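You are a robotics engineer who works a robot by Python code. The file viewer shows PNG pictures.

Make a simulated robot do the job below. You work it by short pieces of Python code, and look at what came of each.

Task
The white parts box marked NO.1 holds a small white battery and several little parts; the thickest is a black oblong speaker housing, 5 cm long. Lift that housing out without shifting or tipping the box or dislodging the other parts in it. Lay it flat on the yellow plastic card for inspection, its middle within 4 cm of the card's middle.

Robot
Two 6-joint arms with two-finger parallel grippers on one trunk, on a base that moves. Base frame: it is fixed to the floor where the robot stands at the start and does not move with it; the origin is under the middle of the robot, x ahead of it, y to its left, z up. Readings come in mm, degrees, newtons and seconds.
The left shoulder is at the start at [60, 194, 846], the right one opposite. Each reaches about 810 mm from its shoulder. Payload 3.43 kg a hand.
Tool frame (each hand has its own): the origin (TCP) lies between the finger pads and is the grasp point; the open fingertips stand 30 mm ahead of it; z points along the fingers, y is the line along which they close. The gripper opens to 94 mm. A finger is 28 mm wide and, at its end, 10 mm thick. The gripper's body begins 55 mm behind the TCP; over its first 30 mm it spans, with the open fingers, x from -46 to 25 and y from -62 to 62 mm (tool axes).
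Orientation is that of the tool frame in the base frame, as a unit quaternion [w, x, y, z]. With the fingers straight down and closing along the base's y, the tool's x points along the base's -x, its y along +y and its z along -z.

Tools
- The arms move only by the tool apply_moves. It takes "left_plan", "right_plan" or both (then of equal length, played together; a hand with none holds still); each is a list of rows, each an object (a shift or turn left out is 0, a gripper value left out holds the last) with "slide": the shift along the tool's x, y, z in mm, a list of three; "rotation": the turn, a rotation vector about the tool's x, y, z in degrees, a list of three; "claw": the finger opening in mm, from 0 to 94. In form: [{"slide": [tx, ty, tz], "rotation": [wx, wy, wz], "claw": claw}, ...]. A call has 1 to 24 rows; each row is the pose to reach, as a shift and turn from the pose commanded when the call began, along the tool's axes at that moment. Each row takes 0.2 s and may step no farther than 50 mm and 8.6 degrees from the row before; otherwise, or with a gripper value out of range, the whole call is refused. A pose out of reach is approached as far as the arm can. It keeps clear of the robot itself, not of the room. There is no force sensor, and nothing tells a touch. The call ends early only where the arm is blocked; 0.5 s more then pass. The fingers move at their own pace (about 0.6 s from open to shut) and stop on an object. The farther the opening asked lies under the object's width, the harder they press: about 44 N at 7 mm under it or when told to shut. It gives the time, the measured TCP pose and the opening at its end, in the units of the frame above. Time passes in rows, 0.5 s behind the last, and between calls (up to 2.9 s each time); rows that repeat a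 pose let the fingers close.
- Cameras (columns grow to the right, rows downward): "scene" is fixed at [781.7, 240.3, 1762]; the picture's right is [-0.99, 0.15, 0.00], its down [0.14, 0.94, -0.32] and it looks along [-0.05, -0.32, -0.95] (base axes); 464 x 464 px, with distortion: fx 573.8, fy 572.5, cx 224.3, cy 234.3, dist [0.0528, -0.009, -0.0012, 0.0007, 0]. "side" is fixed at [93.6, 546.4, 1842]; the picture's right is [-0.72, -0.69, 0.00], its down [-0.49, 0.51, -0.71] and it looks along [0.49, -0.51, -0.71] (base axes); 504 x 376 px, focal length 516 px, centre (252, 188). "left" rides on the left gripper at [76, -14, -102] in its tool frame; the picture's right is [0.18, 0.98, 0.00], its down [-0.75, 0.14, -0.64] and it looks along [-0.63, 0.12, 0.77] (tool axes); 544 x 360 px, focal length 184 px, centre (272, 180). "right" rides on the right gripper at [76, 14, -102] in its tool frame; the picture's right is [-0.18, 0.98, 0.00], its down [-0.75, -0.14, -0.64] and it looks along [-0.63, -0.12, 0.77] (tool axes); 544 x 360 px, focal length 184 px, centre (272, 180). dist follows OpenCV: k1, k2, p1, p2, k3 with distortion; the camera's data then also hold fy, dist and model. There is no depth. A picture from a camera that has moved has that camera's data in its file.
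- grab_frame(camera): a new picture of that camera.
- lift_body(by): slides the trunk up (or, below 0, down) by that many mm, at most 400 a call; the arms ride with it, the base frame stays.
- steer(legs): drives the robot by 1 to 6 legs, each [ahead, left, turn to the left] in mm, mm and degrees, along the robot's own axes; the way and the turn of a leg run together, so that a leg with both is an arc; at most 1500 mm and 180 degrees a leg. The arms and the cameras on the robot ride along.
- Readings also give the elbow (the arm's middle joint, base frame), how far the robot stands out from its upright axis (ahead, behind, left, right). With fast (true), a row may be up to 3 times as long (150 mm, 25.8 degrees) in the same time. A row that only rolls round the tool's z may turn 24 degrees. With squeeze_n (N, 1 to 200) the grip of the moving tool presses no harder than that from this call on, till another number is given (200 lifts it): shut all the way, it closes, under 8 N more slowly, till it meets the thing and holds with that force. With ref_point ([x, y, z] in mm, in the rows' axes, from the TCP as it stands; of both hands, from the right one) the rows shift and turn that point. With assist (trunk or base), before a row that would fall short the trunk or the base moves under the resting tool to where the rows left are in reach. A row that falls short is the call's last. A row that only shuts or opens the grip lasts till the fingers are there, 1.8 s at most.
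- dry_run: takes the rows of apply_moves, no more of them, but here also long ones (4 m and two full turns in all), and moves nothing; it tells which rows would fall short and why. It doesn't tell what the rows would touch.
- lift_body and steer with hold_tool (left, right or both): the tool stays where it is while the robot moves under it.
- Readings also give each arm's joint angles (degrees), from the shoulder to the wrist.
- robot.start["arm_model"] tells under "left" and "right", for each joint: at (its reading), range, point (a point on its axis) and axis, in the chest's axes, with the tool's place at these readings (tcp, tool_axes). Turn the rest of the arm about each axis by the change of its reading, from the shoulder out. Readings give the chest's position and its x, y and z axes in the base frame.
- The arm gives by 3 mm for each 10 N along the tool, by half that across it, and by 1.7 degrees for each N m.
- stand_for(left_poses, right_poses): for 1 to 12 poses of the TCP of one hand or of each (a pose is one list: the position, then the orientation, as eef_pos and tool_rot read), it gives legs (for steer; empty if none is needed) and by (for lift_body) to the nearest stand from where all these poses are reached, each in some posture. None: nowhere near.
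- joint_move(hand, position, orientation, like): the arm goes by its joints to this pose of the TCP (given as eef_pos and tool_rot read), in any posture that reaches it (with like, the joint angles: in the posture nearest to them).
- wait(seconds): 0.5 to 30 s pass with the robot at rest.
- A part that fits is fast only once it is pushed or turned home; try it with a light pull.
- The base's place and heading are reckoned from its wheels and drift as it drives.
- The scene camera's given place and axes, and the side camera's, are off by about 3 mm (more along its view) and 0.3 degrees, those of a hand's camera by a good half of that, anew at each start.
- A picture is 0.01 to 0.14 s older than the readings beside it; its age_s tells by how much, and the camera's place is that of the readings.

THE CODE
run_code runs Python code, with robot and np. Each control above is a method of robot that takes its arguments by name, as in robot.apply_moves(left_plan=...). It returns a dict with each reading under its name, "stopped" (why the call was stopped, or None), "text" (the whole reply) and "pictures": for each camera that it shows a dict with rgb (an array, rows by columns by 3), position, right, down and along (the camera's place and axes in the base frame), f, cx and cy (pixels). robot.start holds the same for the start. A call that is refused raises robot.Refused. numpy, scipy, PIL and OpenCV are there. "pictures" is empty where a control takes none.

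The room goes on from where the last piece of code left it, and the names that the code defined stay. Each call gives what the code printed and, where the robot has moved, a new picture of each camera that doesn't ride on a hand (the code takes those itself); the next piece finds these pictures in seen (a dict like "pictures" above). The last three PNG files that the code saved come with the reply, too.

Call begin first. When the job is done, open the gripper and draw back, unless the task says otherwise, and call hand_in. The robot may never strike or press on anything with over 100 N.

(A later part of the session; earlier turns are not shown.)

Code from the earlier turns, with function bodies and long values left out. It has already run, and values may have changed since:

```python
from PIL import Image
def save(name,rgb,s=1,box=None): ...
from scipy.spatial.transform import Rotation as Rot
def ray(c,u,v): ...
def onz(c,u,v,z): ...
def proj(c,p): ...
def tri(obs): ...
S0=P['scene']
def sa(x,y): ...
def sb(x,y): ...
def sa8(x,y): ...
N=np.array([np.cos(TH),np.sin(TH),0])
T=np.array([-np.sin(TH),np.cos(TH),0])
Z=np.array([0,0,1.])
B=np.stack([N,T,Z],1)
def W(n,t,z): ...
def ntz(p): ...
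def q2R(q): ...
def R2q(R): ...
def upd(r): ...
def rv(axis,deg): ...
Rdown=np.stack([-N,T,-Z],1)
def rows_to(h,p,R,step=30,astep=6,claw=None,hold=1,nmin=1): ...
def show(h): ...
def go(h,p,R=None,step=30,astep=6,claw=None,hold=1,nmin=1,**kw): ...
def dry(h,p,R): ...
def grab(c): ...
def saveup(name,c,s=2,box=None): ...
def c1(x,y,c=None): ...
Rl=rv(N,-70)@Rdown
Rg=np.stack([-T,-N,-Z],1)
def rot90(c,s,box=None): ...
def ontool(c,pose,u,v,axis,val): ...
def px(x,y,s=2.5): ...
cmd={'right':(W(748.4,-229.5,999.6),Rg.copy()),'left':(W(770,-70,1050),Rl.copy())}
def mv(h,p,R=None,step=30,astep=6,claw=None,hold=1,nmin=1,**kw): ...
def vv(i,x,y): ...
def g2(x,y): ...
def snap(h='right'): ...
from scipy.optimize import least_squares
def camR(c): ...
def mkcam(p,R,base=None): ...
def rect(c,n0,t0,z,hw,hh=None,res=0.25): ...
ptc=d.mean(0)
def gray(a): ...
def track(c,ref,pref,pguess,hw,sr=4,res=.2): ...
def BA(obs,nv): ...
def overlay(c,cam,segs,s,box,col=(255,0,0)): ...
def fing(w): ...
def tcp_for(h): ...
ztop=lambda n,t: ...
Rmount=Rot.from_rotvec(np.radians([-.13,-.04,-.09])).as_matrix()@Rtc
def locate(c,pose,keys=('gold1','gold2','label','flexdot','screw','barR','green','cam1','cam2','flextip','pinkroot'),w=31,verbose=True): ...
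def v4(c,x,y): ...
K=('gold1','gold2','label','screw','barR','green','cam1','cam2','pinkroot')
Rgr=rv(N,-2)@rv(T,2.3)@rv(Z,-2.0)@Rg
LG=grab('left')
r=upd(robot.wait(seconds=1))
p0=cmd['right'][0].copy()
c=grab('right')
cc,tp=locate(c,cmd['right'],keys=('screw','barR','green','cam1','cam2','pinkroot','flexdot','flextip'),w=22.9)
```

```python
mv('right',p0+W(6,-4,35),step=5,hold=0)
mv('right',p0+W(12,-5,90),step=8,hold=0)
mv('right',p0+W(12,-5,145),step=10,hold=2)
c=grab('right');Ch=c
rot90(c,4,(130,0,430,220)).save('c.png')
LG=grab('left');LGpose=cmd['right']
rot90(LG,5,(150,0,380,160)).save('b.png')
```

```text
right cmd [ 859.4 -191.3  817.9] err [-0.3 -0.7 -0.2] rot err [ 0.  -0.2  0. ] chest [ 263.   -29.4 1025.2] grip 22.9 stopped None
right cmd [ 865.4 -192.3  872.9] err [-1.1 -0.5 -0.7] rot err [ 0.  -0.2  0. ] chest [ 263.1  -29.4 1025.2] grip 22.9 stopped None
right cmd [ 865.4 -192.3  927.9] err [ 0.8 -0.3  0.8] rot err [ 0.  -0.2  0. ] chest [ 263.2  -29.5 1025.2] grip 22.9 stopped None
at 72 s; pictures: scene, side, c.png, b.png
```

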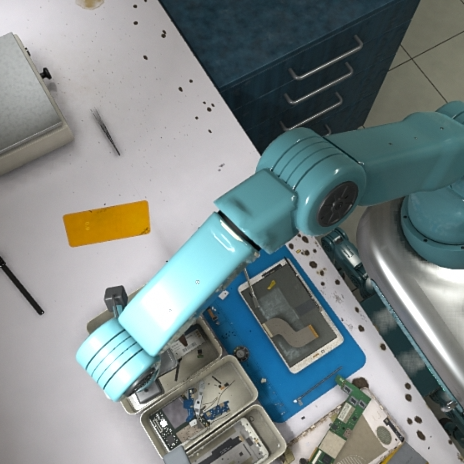

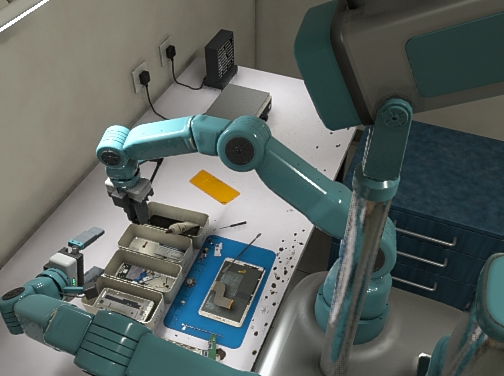

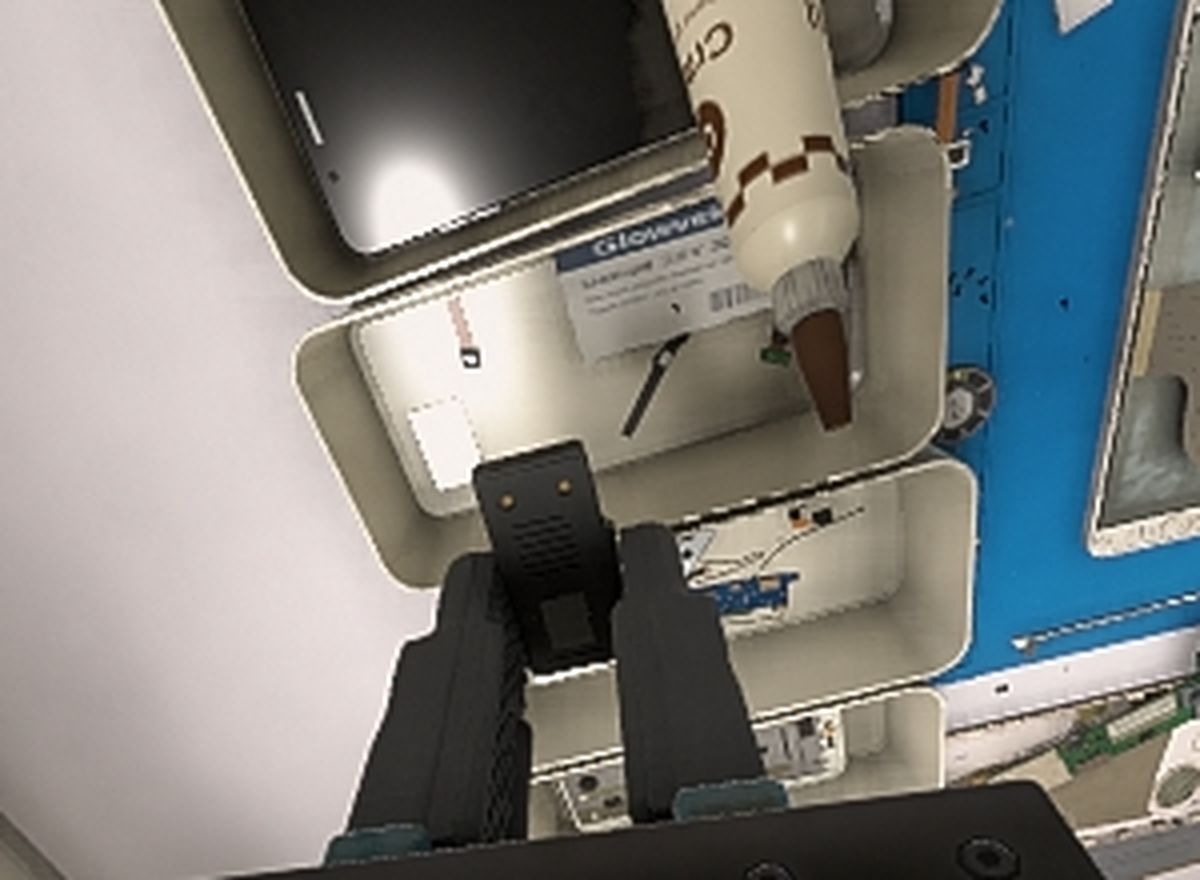

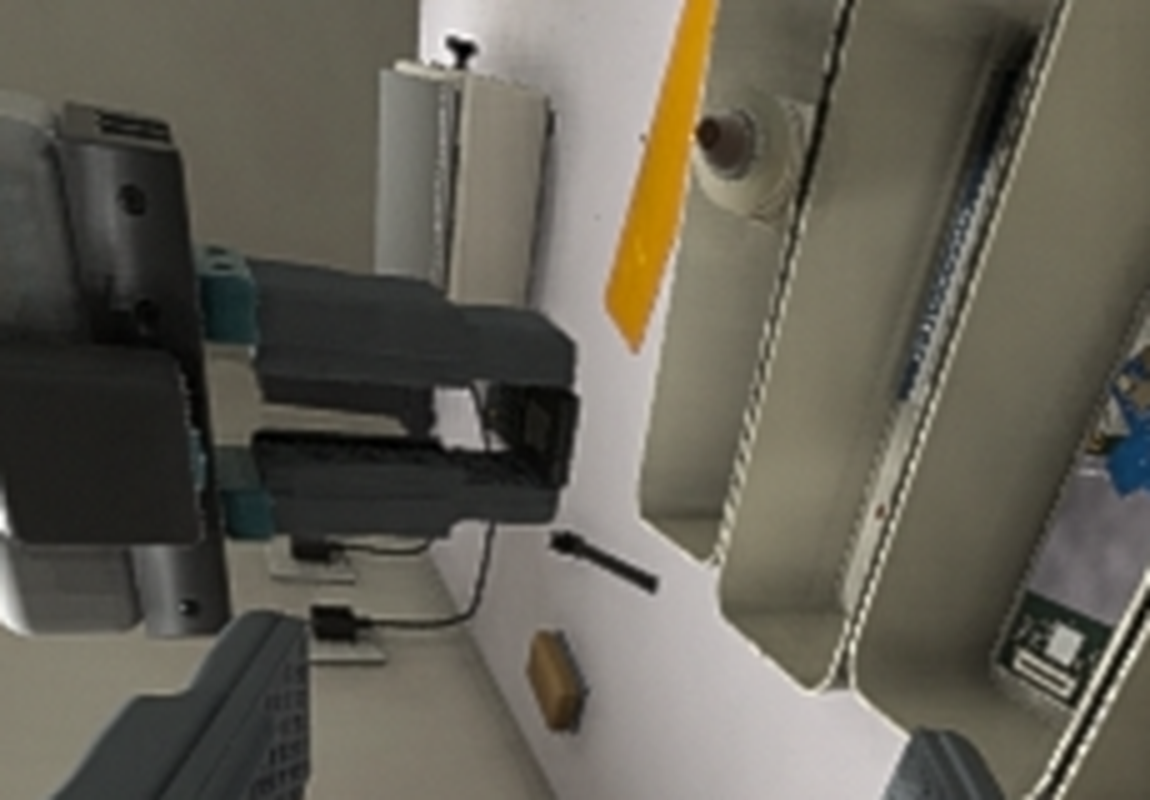

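```python
mv('left',W(780,40,1060),Rl)
mv('right',W(860,-380,928),step=15,hold=0)
mv('right',W(812,-497,900),step=15,hold=1)
Rlev=rv(N,3.5)@rv(T,1.0)@Rg
Rp=rv(Z,-109)@Rlev
dry('right',W(812,-497,900),Rp)
mv('right',W(812,-497,900),Rp,astep=5.5,hold=2)
show('right')
c=grab('right');U=[(c,cmd['right'])]
rot90(c,4,(130,0,430,220)).save('c.png')
```

```text
left cmd [ 780.   40. 1060.] err [ 0.4 -1.1 -0.3] rot err [ 0.1  0.2 -0. ] chest [ 263.2  -28.8 1025.6] grip 94.0 stopped None
right cmd [ 860. -380.  928.] err [-1.4 -0.9  1. ] rot err [ 0.  -0.2  0. ] chest [ 263.2  -28.9 1025.7] grip 22.9 stopped None
right cmd [ 812. -497.  900.] err [-0.7 -0.9 -0.8] rot err [ 0.1 -0.2  0.2] chest [ 263.1  -29.3 1025.7] grip 22.9 stopped None
every row is in reach
right cmd [ 812. -497.  900.] err [-0.2  0.6  0.2] rot err [ 0.1 -0.2 -0. ] chest [ 263.1  -28.9 1025.7] grip 22.9 stopped None
right ntz [ 811.8 -496.4  900.2] x [-94.  33.  -6.] y [32. 95.  2.] z [   7.   -0. -100.] grip 22.9 j [25.9, 44.0, 0.0, 60.3, -18.1, 64.1, -1.3] stopped None
at 84 s; pictures: scene, side, c.png
```

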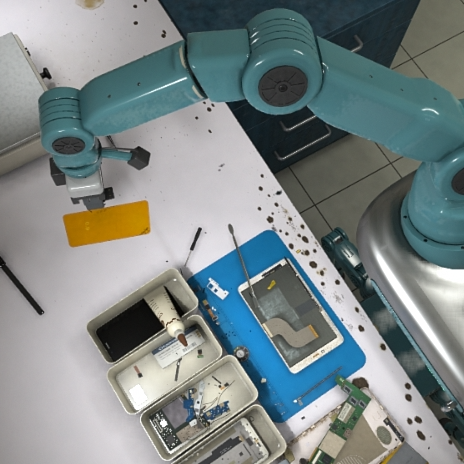

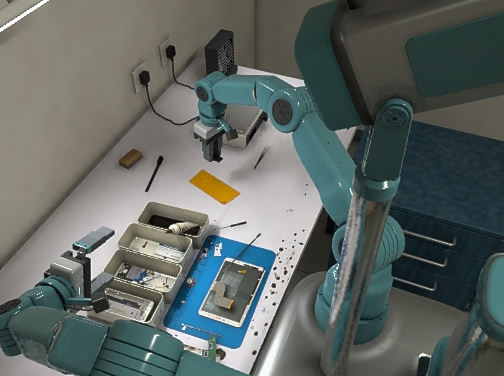

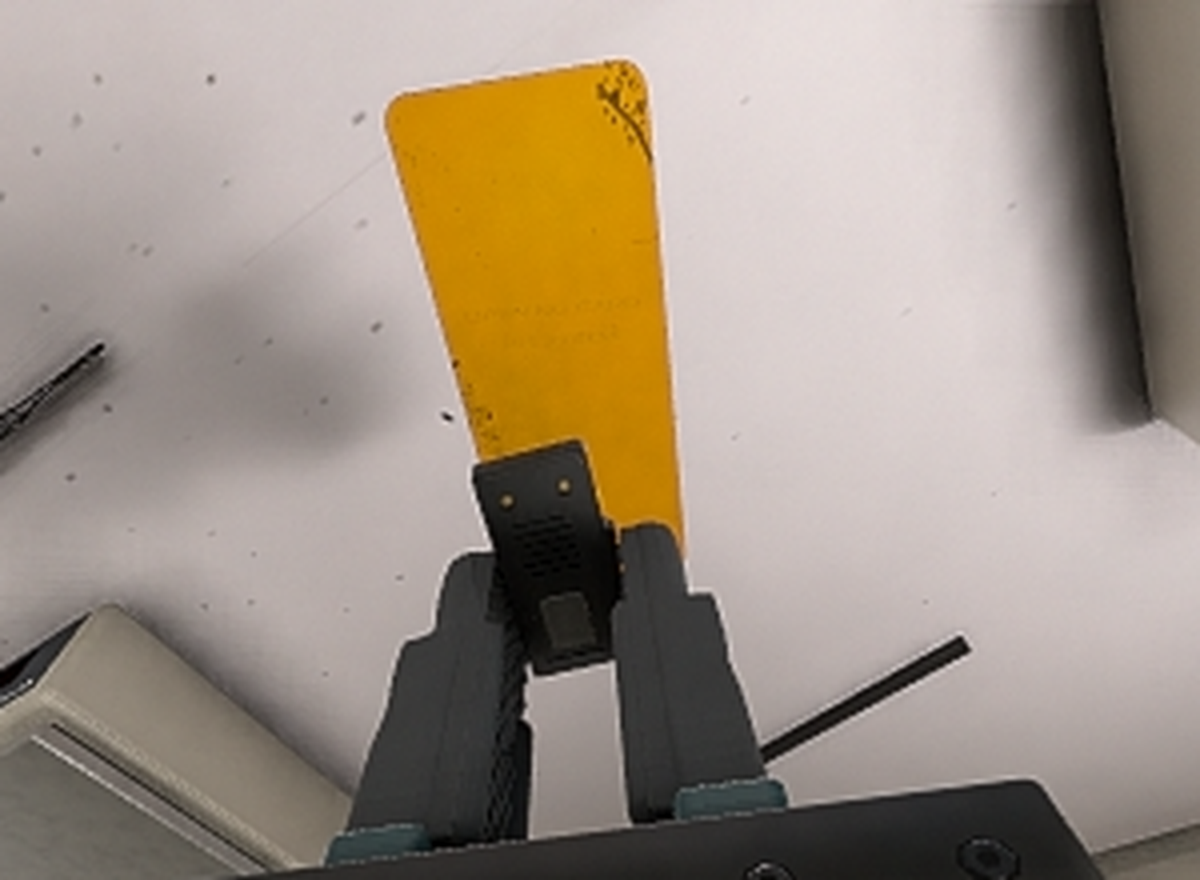

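```python
for p in [(812,-550,880),(812,-450,860),(780,-490,840),(812,-497,820)]:
    mv('right',W(*p),step=15,hold=2);U.append((grab('right'),cmd['right']))
def ucam(c,pose): return mkcam(pose[0]+pose[1]@ptc,pose[1]@Rmount,c)
UC=[ucam(*u) for u in U]
ims=[rect(c,800,-495,749,110,80,0.4) for c in UC]
Image.fromarray(np.vstack([np.hstack(ims[0:2]),np.hstack(ims[2:4])])).save('a.png')
cs=[ntz(onz(S0,u,v,749)) for u,v in [(50+x/4-.5,180+y/4-.5) for x,y in [(50,141),(390,78),(404,214),(82,272)]]]
print(cs,np.mean(cs,0))
fs={'smudge':ntz(onz(*v4(UC[0],622,100),749)),'dot':ntz(onz(*v4(UC[0],447,416),749)),'corner':ntz(onz(*v4(UC[0],392,103),749)),'edge':ntz(onz(*v4(UC[0],484,415),749)),'d2':ntz(onz(*v4(UC[0],376,327),749))}
for k,p in fs.items():
    ob=[]
    for c in UC:
        uv,s=track(c,UC[0],p,p,8 if k in('smudge','corner') else 4)
        if s>.8: ob.append((c,*uv))
    if len(ob)>2:
        q,e=tri(ob);print(k,ntz(q),e)
```

```text
right cmd [ 812. -550.  880.] err [-1.3 -0.7 -0.1] rot err [ 0.1 -0.1  0.1] chest [ 263.1  -28.7 1025.7] grip 22.9 stopped None
right cmd [ 812. -450.  860.] err [ 1.2 -0.4 -0.2] rot err [ 0.1 -0.1  0.1] chest [ 263.3  -29.3 1025.7] grip 22.9 stopped None
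right cmd [ 780. -490.  840.] err [-0.7 -0.7 -0.7] rot err [ 0.2 -0.3  0.1] chest [ 263.4  -28.8 1025.7] grip 22.9 stopped None
right cmd [ 812. -497.  820.] err [ 1.5 -0.7 -2.6] rot err [ 0.1 -0.1  0.1] chest [ 261.6  -28.  1024.3] grip 22.9 stopped None
[array([ 887.2, -548.5,  749. ]), array([ 734.2, -497.4,  749. ]), array([ 760.3, -433.3,  749. ]), array([ 901.8, -482.3,  749. ])] [ 820.9 -490.4  749. ]
smudge [ 759.9 -446.7  750.9] [0.3, 0.1, 0.2, 0.3]
dot [ 803.  -533.1  751.5] [0.3, 0.4, 0.2, 0.4]
corner [ 731.1 -498.1  752.2] [0.6, 0.1, 0.5, 0.5]
edge [ 808.7 -522.3  751.8] [0.3, 0.4, 0.4]
d2 [ 770.3 -535.9  751.4] [0.4, 0.5, 0.3, 0.7]
at 90 s; pictures: scene, side, a.png
```

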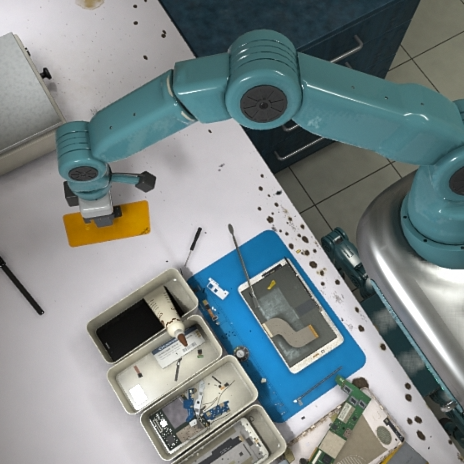

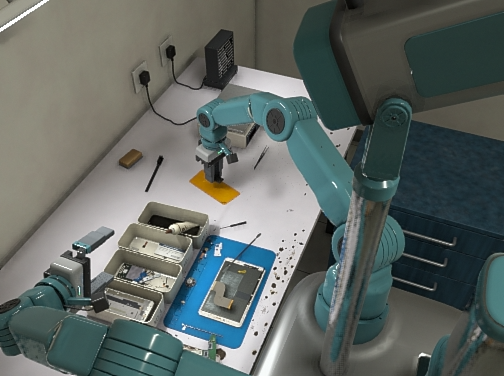

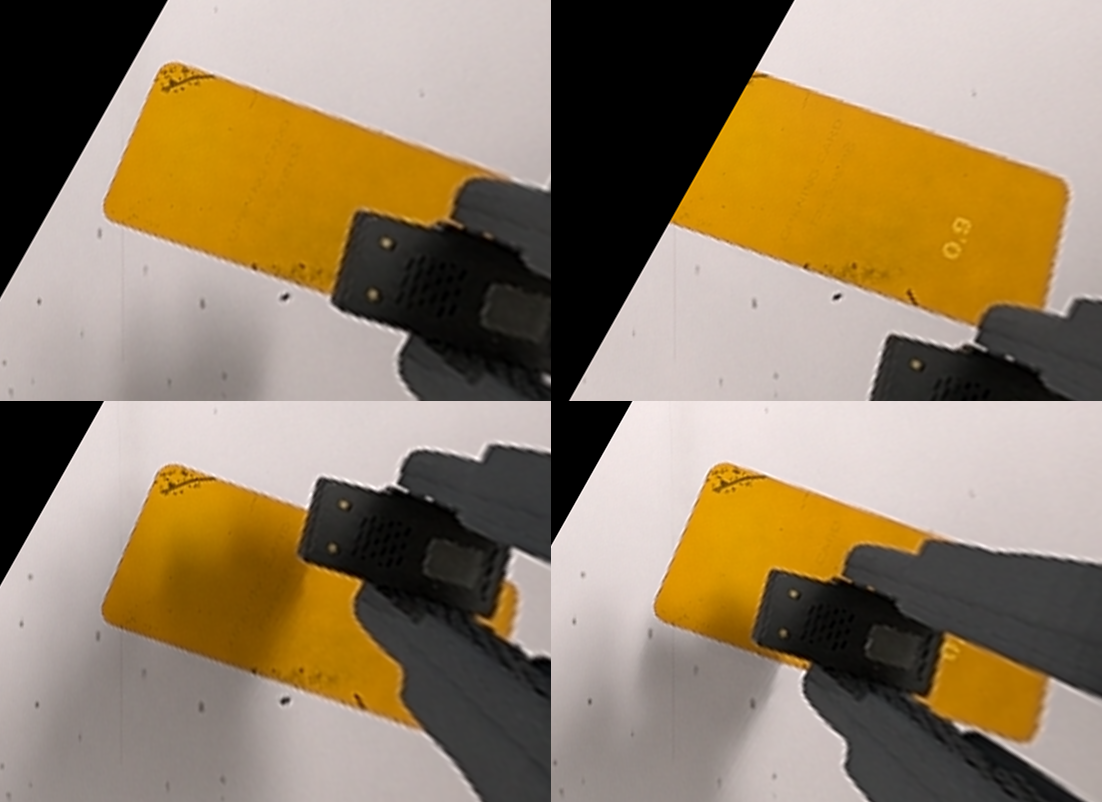

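```python
cardpts={}
for k,p in fs.items():
    ob=[]
    for c in UC:
        uv,s=track(c,UC[0],p,p,8 if k in('smudge','corner') else 4)
        if s>.8: ob.append((c,*uv))
    cardpts[k]=ntz(tri(ob)[0])
def locate2(c,pose):
    p,R=pose;c0=ucam(c,pose);ob=[]
    for k,q in cardpts.items():
        uv,s=track(c0,UC[2],q,q,8 if k in('smudge','corner') else 4)
        if s>.8: ob.append((k,uv))
    cam=lambda x: mkcam(c0['position']+x[:3],Rot.from_rotvec(np.radians(x[3:])).as_matrix()@R@Rmount,c)
    f=lambda x: np.concatenate([np.ravel([(proj(cam(x),B@cardpts[k])[0]-uv)/.2 for k,uv in ob]),x/[1.5,1.5,1.5,.1,.1,.1]])
    s=least_squares(f,np.zeros(6),loss='soft_l1');cc=cam(s.x)
    Rt=camR(cc)@Rmount.T;pt=cc['position']-Rt@np.array([76,14,-102.])
    print([k for k,_ in ob],'tip',ntz(pt+Rt@[0,0,30]),'cmd tip',ntz(p+R@[0,0,30]))
def ptcp(z): return W(822.9,-497.2,z)-30*Rp[:,2]
for z,st in ((770,6),(758,3),(755,1)):
    mv('right',ptcp(z),Rp,step=st,hold=2);c=grab('right');locate2(c,cmd['right'])
rot90(c,8,(200,80,360,200)).save('c.png')
```

```text
right cmd [ 821.  -497.1  799.9] err [-0.8 -0.8 -0.6] rot err [ 0.1 -0.1  0.1] chest [ 263.3  -29.8 1024.3] grip 22.9 stopped None
['smudge', 'dot', 'corner', 'd2'] tip [ 822.  -495.5  772.9] cmd tip [ 822.9 -497.2  770. ]
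right cmd [ 821.  -497.1  787.9] err [-0.8 -1.3  0.8] rot err [ 0.1 -0.1  0.1] chest [ 263.3  -29.8 1024.3] grip 22.9 stopped None
['dot', 'corner', 'd2'] tip [ 821.5 -495.5  761.8] cmd tip [ 822.9 -497.2  758. ]
right cmd [ 821.  -497.1  784.9] err [ 1.4 -0.4 -0.1] rot err [ 0.1 -0.1  0.1] chest [ 263.5  -29.8 1024.3] grip 22.9 stopped None
['dot', 'corner', 'd2'] tip [ 821.5 -495.3  760. ] cmd tip [ 822.9 -497.2  755. ]
at 93 s; pictures: scene, side, c.png
```

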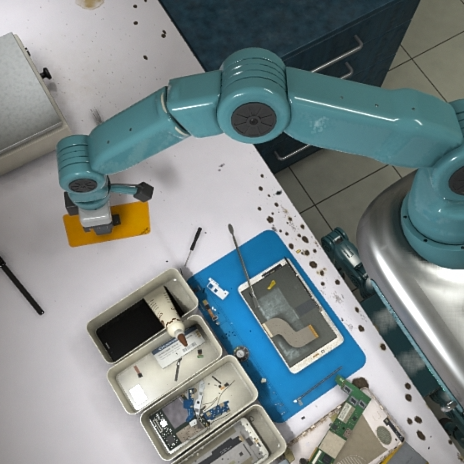

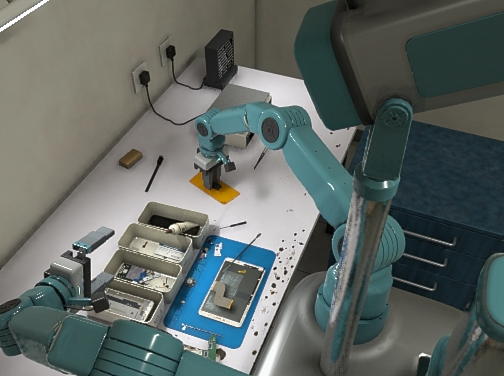

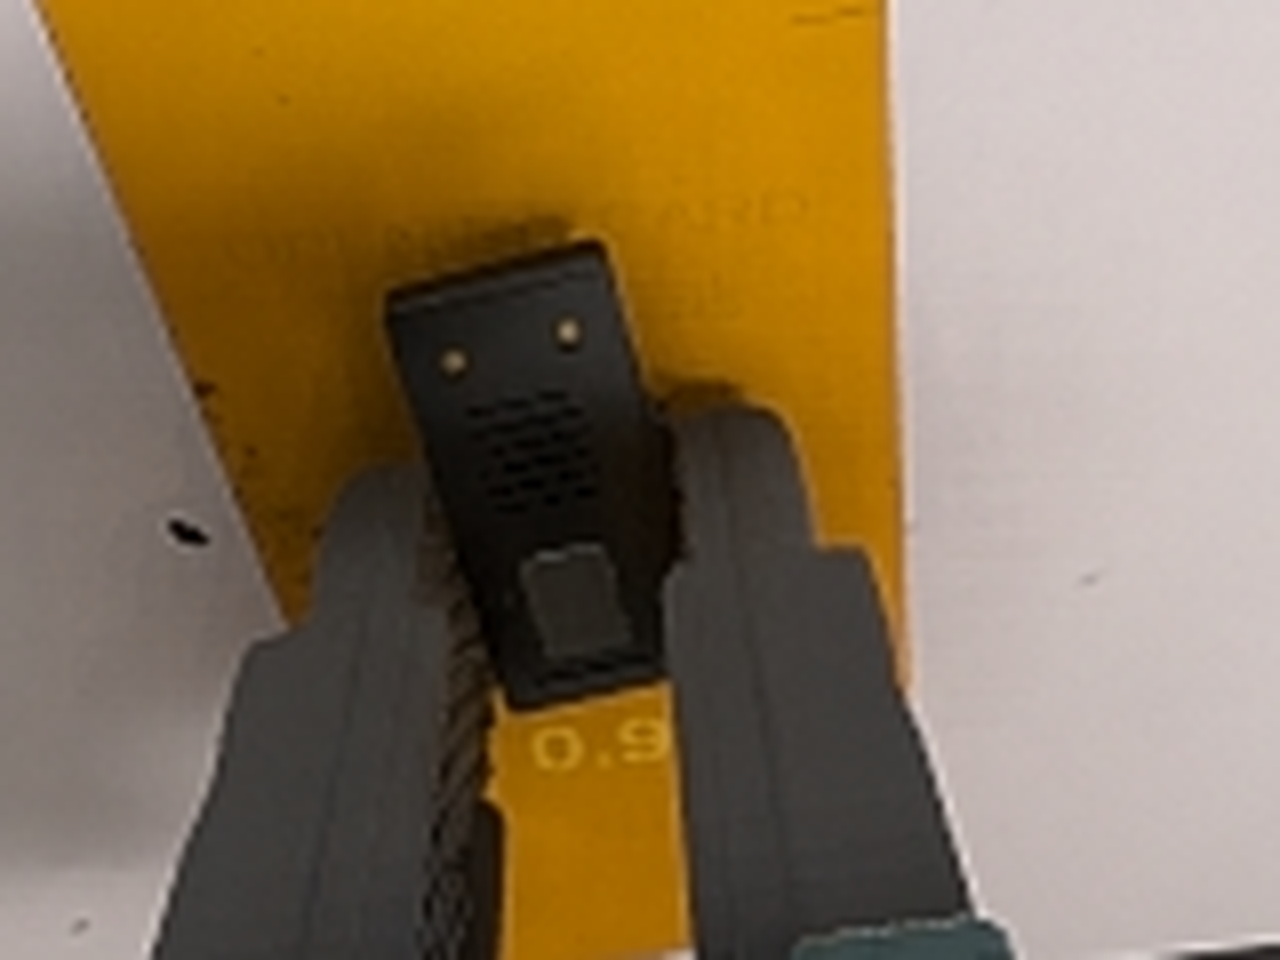

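```python
def height_rel(c,cref,pose,zc=749):
    # fit camera translation from patches on the table plane, relative to the reference picture
    c1=ucam(cref,pose);c2=ucam(c,pose);ob=[]
    for (u,v,hw) in [(223,146,4),(275,173,4),(302,82,5),(336,152,4),(225,130,4)]:
        q=ntz(onz(c1,u,v,zc))
        uv,s=track(c2,c1,q,q,hw,sr=6)
        if s>.7: ob.append((q,uv))
    for k in('corner','d2','smudge'):
        q=ntz(onz(c1,*proj(c1,B@cardpts[k])[0],zc));uv,s=track(c2,c1,q,q,6,sr=6)
        if s>.8: ob.append((q,uv))
    f=lambda x: np.ravel([(proj(mkcam(c1['position']+x,camR(c1)),B@q)[0]-uv)/.2 for q,uv in ob])
    s=least_squares(f,np.zeros(3),loss='soft_l1');return ntz(s.x),len(ob)
cref=c;pref=cmd['right']
def gold(c):
    g=c['rgb'][117:130,252:276].astype(float);w=np.clip(g[...,0]-110,0,None);yy,xx=np.mgrid[:13,:24]
    return np.round([(w*xx).sum()/w.sum(),(w*yy).sum()/w.sum()],2).tolist()
print(gold(c))
for z in (753.5,752,750.5):
    mv('right',ptcp(z),Rp,step=1,hold=3);c=grab('right');d,n=height_rel(c,cref,pref);print('   asked',z-755,'moved',d,n,gold(c))
    if d[2]-(z-755)>1.3: break
rot90(c,8,(200,80,360,200)).save('c.png')
```

```text
[18.47, 4.0]
right cmd [ 821.  -497.1  783.4] err [ 1.   0.9 -0.3] rot err [ 0.1 -0.1  0.1] chest [ 263.3  -29.8 1024.3] grip 22.9 stopped None
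   asked -1.5 moved [ 0.5  0.8 -2.1] 8 [18.51, 3.99]
right cmd [ 821.  -497.1  781.9] err [0.4 0.3 0.5] rot err [ 0.1 -0.1  0.1] chest [ 263.3  -29.8 1024.3] grip 22.9 stopped None
   asked -3 moved [ 0.1  0.3 -2.7] 8 [17.7, 4.16]
right cmd [ 821.  -497.1  780.4] err [0.4 0.4 1.9] rot err [-0.1 -0.1 -0. ] chest [ 263.2  -29.6 1024.3] grip 22.9 stopped None
   asked -4.5 moved [ 0.1  0.3 -2.9] 8 [17.29, 4.29]
at 97 s; pictures: scene, side, c.png
```

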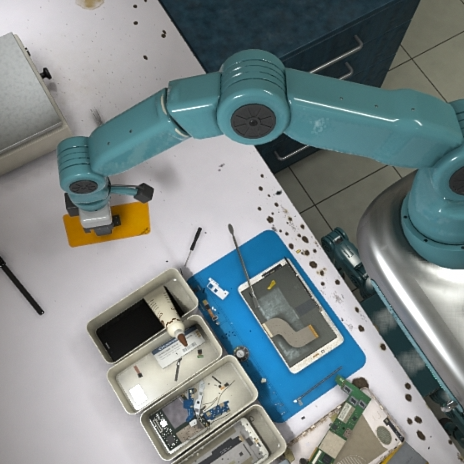

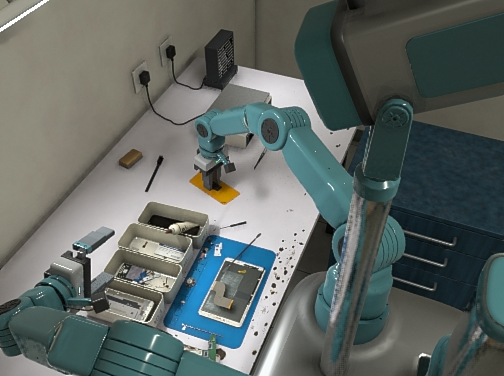

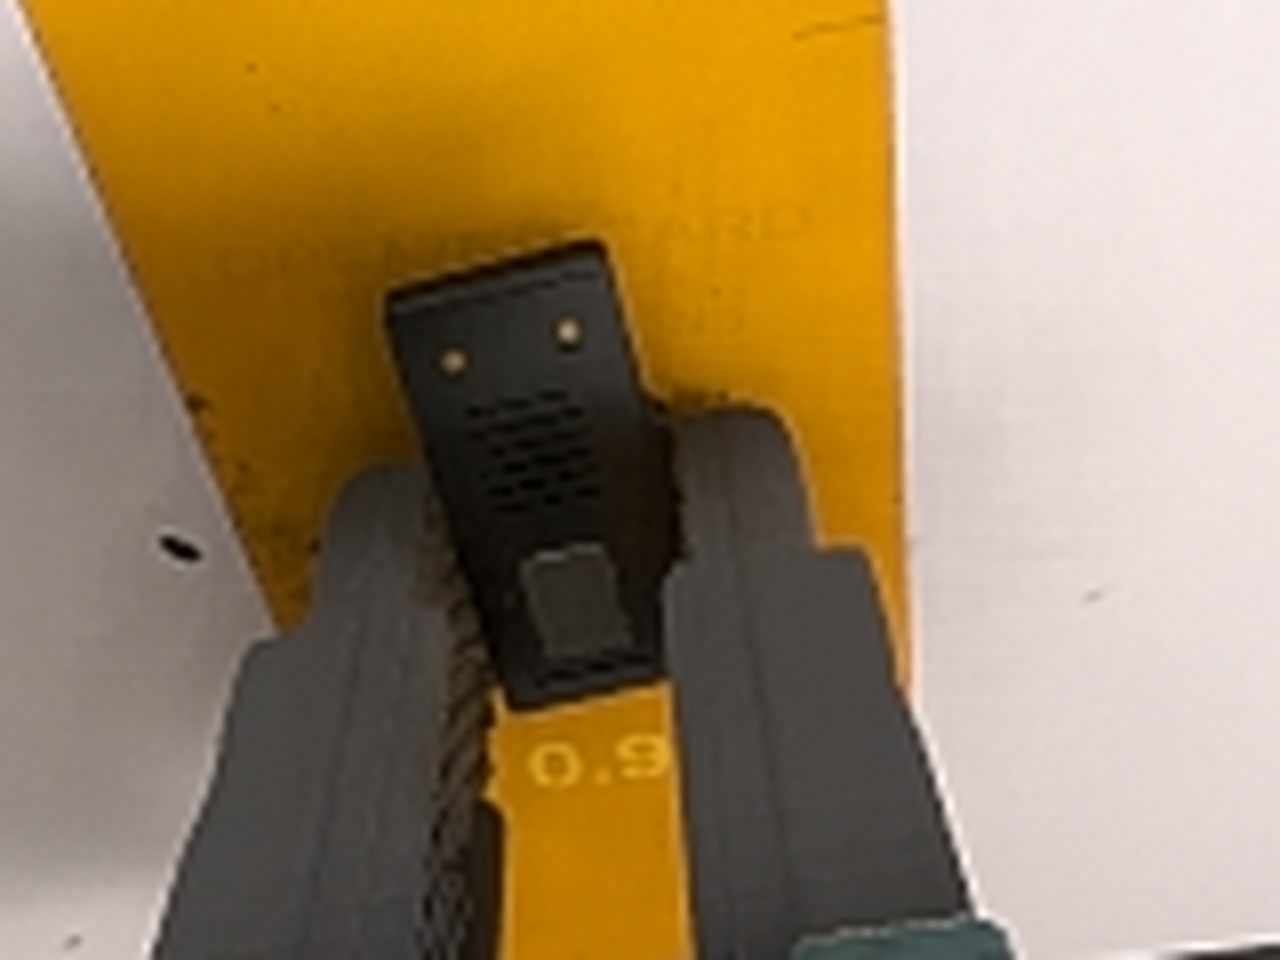

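```python
mv('right',ptcp(753),Rp,step=1,hold=3);c=grab('right');print(height_rel(c,cref,pref))
r=upd(robot.apply_moves(right_plan=[{'claw':27},{'claw':30},{'claw':33},{'claw':33},{'claw':33}]));print(r['right_grip_width'])
c=grab('right');rot90(c,8,(200,80,360,200)).save('b.png')
mv('right',ptcp(775),Rp,step=4,hold=1)
mv('right',ptcp(850),Rp,step=15,hold=2,claw=70)
c=grab('right');Cf=ucam(c,cmd['right']);rot90(c,4,(130,0,430,220)).save('c.png')
```

```text
right cmd [ 821.  -497.1  782.9] err [ 0.3  0.3 -0.4] rot err [ 0.1 -0.1  0.1] chest [ 263.4  -29.8 1024.3] grip 22.9 stopped None
(array([ 0.1,  0.3, -2.7]), 8)
32.5
right cmd [ 821.  -497.1  804.9] err [-0.6  0.  -0. ] rot err [ 0.1 -0.1  0.1] chest [ 263.3  -29.8 1024.3] grip 32.5 stopped None
right cmd [ 821.  -497.1  879.9] err [ 0.1 -0.9  0.4] rot err [ 0.1 -0.1  0.1] chest [ 263.6  -29.9 1024.3] grip 69.8 stopped None
at 103 s; pictures: scene, side, b.png, c.png
```

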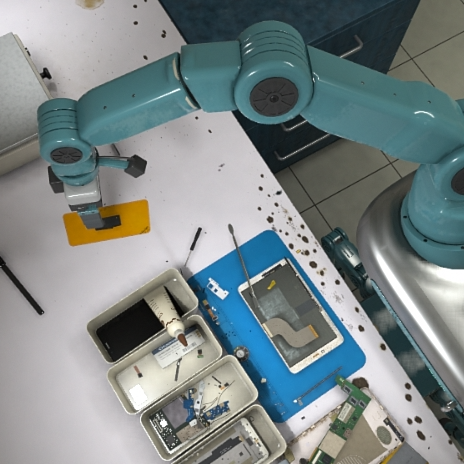

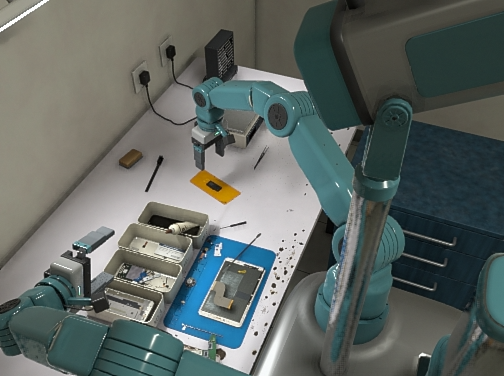

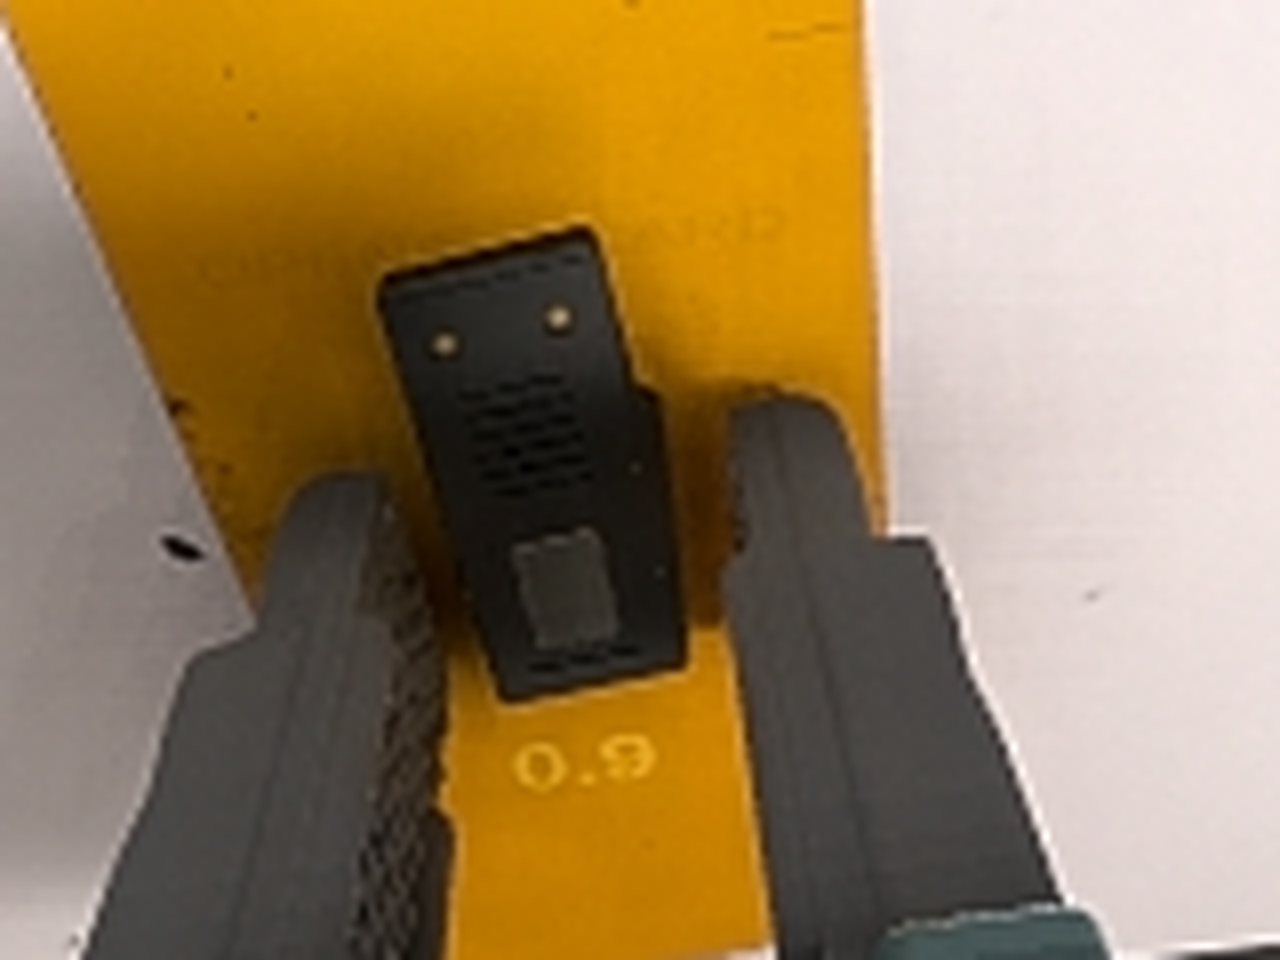

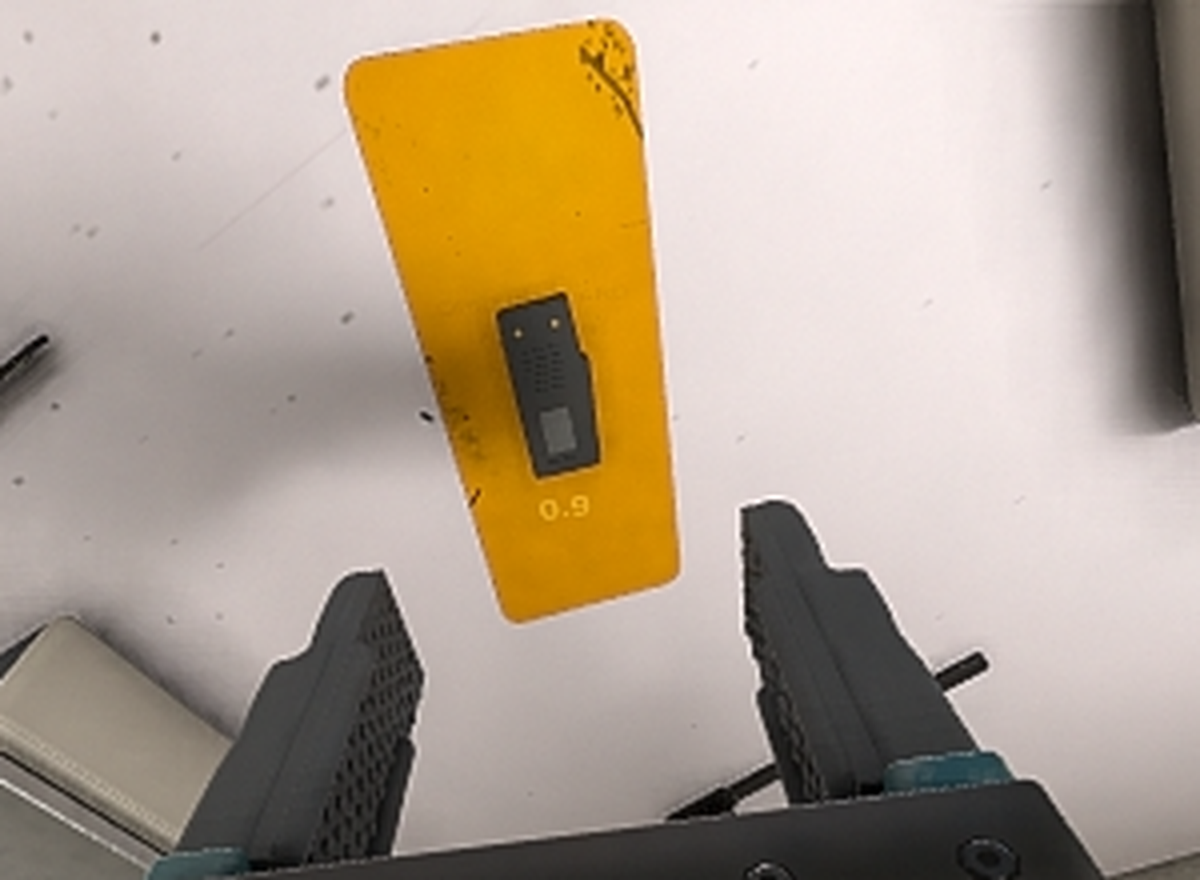

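```python
hc=np.mean([ntz(onz(*v4(Cf,*q),753)) for q in [(496,312),(567,293),(602,464),(536,480)]],0)
cc_=np.mean([ntz(onz(*v4(Cf,*q),751)) for q in [(338,62),(632,12),(682,580),(508,628)]],0)
print('housing',hc,'card',cc_,'dist',np.linalg.norm((hc-cc_)[:2]))
mv('right',W(800,-500,980),Rp,step=25,hold=0,claw=94)
mv('right',W(660,-520,1050),Rdown,step=25,hold=1)
mv('left',W(720,150,1120),Rl,step=30,hold=0)
mv('left',W(660,200,1120),Rdown,step=30,hold=1)
Sf=grab('scene')
a=rot90(S0,3,(50,180,290,464));b=rot90(Sf,3,(50,180,290,464))
Image.fromarray(np.hstack([np.array(a),np.array(b)])).save('a.png')
A=S0['rgb'].astype(float);Bf=Sf['rgb'].astype(float);Bf*=A[250:440,20:80].mean((0,1))/Bf[250:440,20:80].mean((0,1))
rot90({'rgb':np.clip(np.abs(A-Bf)*3,0,255).astype(np.uint8)},3,(0,100,400,464)).save('b.png')
```

```text
housing [ 816.5 -495.8  753. ] card [ 816.  -495.5  751. ] dist 0.5217399934930411
right cmd [ 800. -500.  980.] err [-1.3 -0.7 -1.4] rot err [ 0.1 -0.1  0.1] chest [ 263.5  -29.8 1024.3] grip 93.5 stopped None
right cmd [ 660. -520. 1050.] err [-0.6 -1.3 -2. ] rot err [-0.1 -0.5 -0.1] chest [ 264.2  -29.4 1024.5] grip 93.5 stopped None
left cmd [ 720.  150. 1120.] err [ 1.2 -0.6  1.1] rot err [ 0.2  0.1 -0. ] chest [ 263.7  -29.4 1024.5] grip 94.0 stopped None
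left cmd [ 660.  200. 1120.] err [ 1.8 -0.6  1.2] rot err [-0.  -0.1  0.1] chest [ 263.6  -29.6 1024.5] grip 94.0 stopped None
at 110 s; pictures: scene, side, a.png, b.png
```

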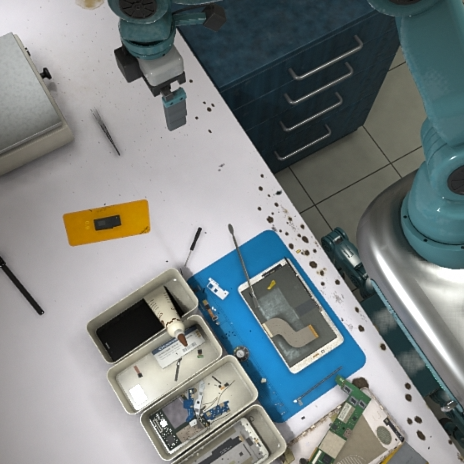

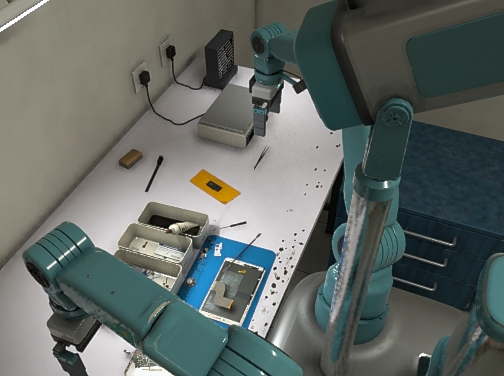

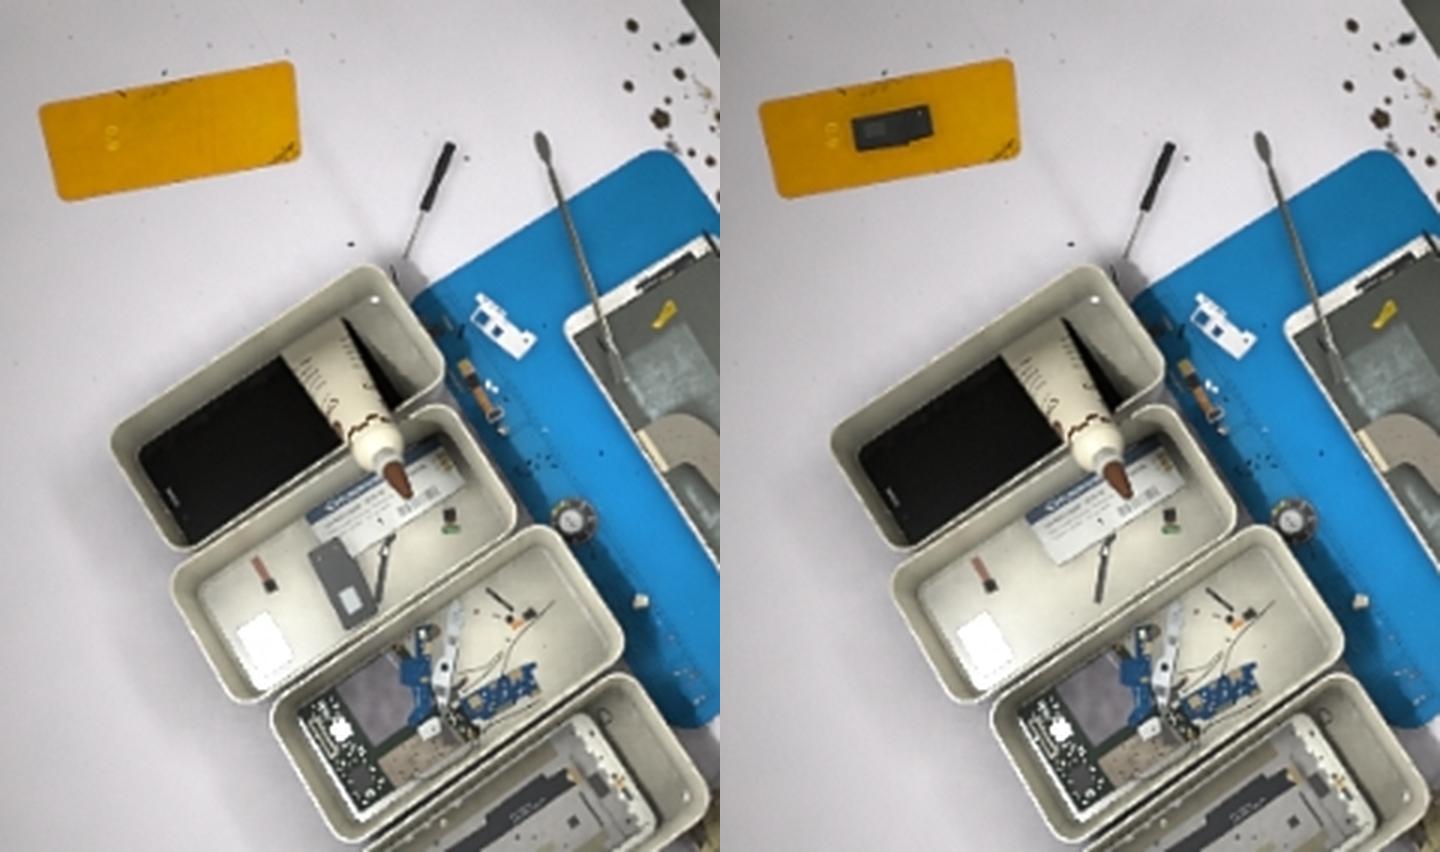

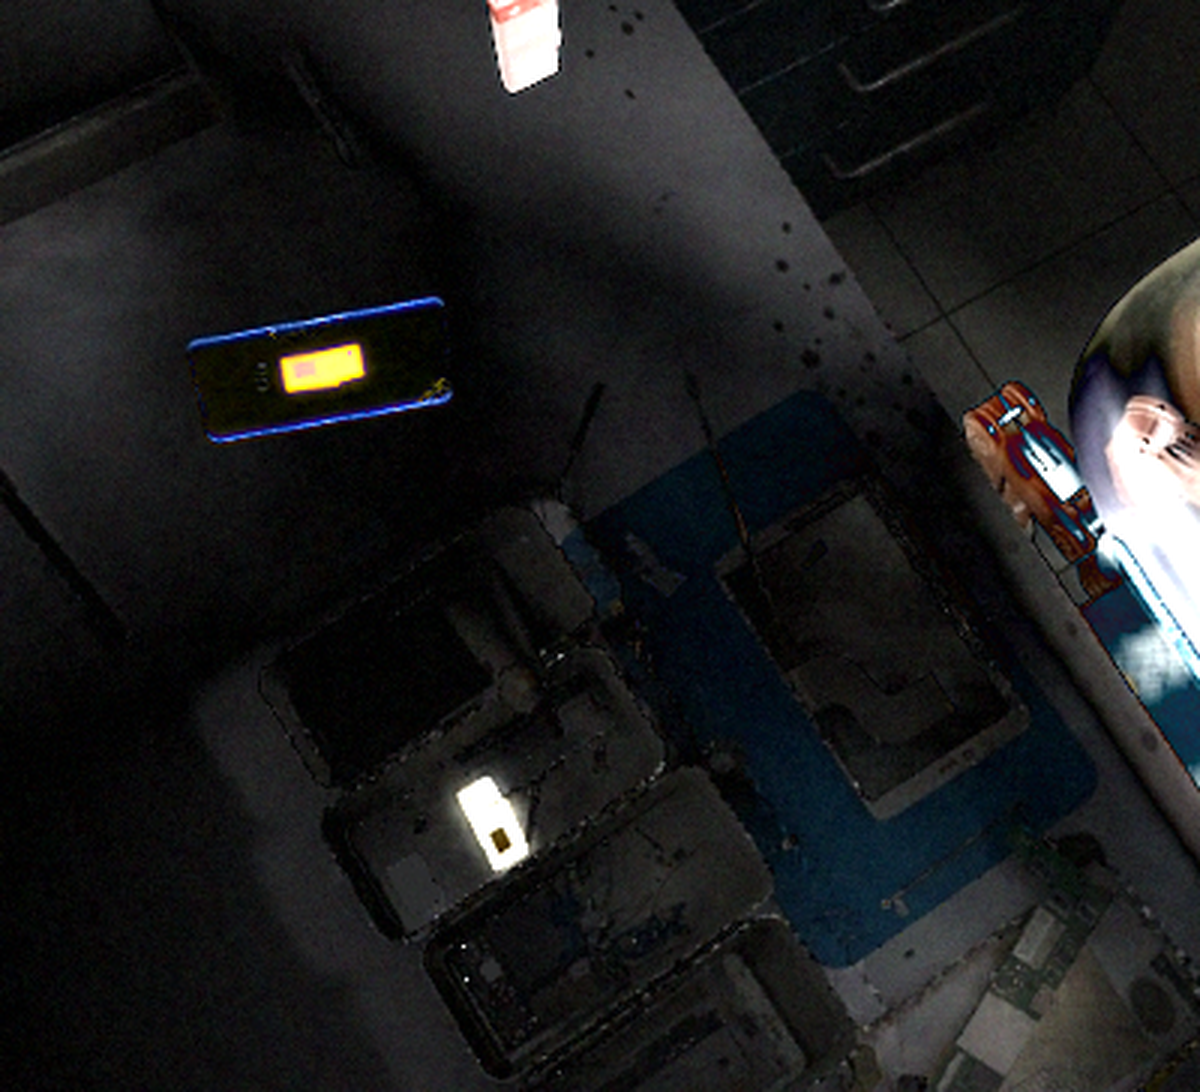

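Request:
hand_in()

```text
Handed in.
```

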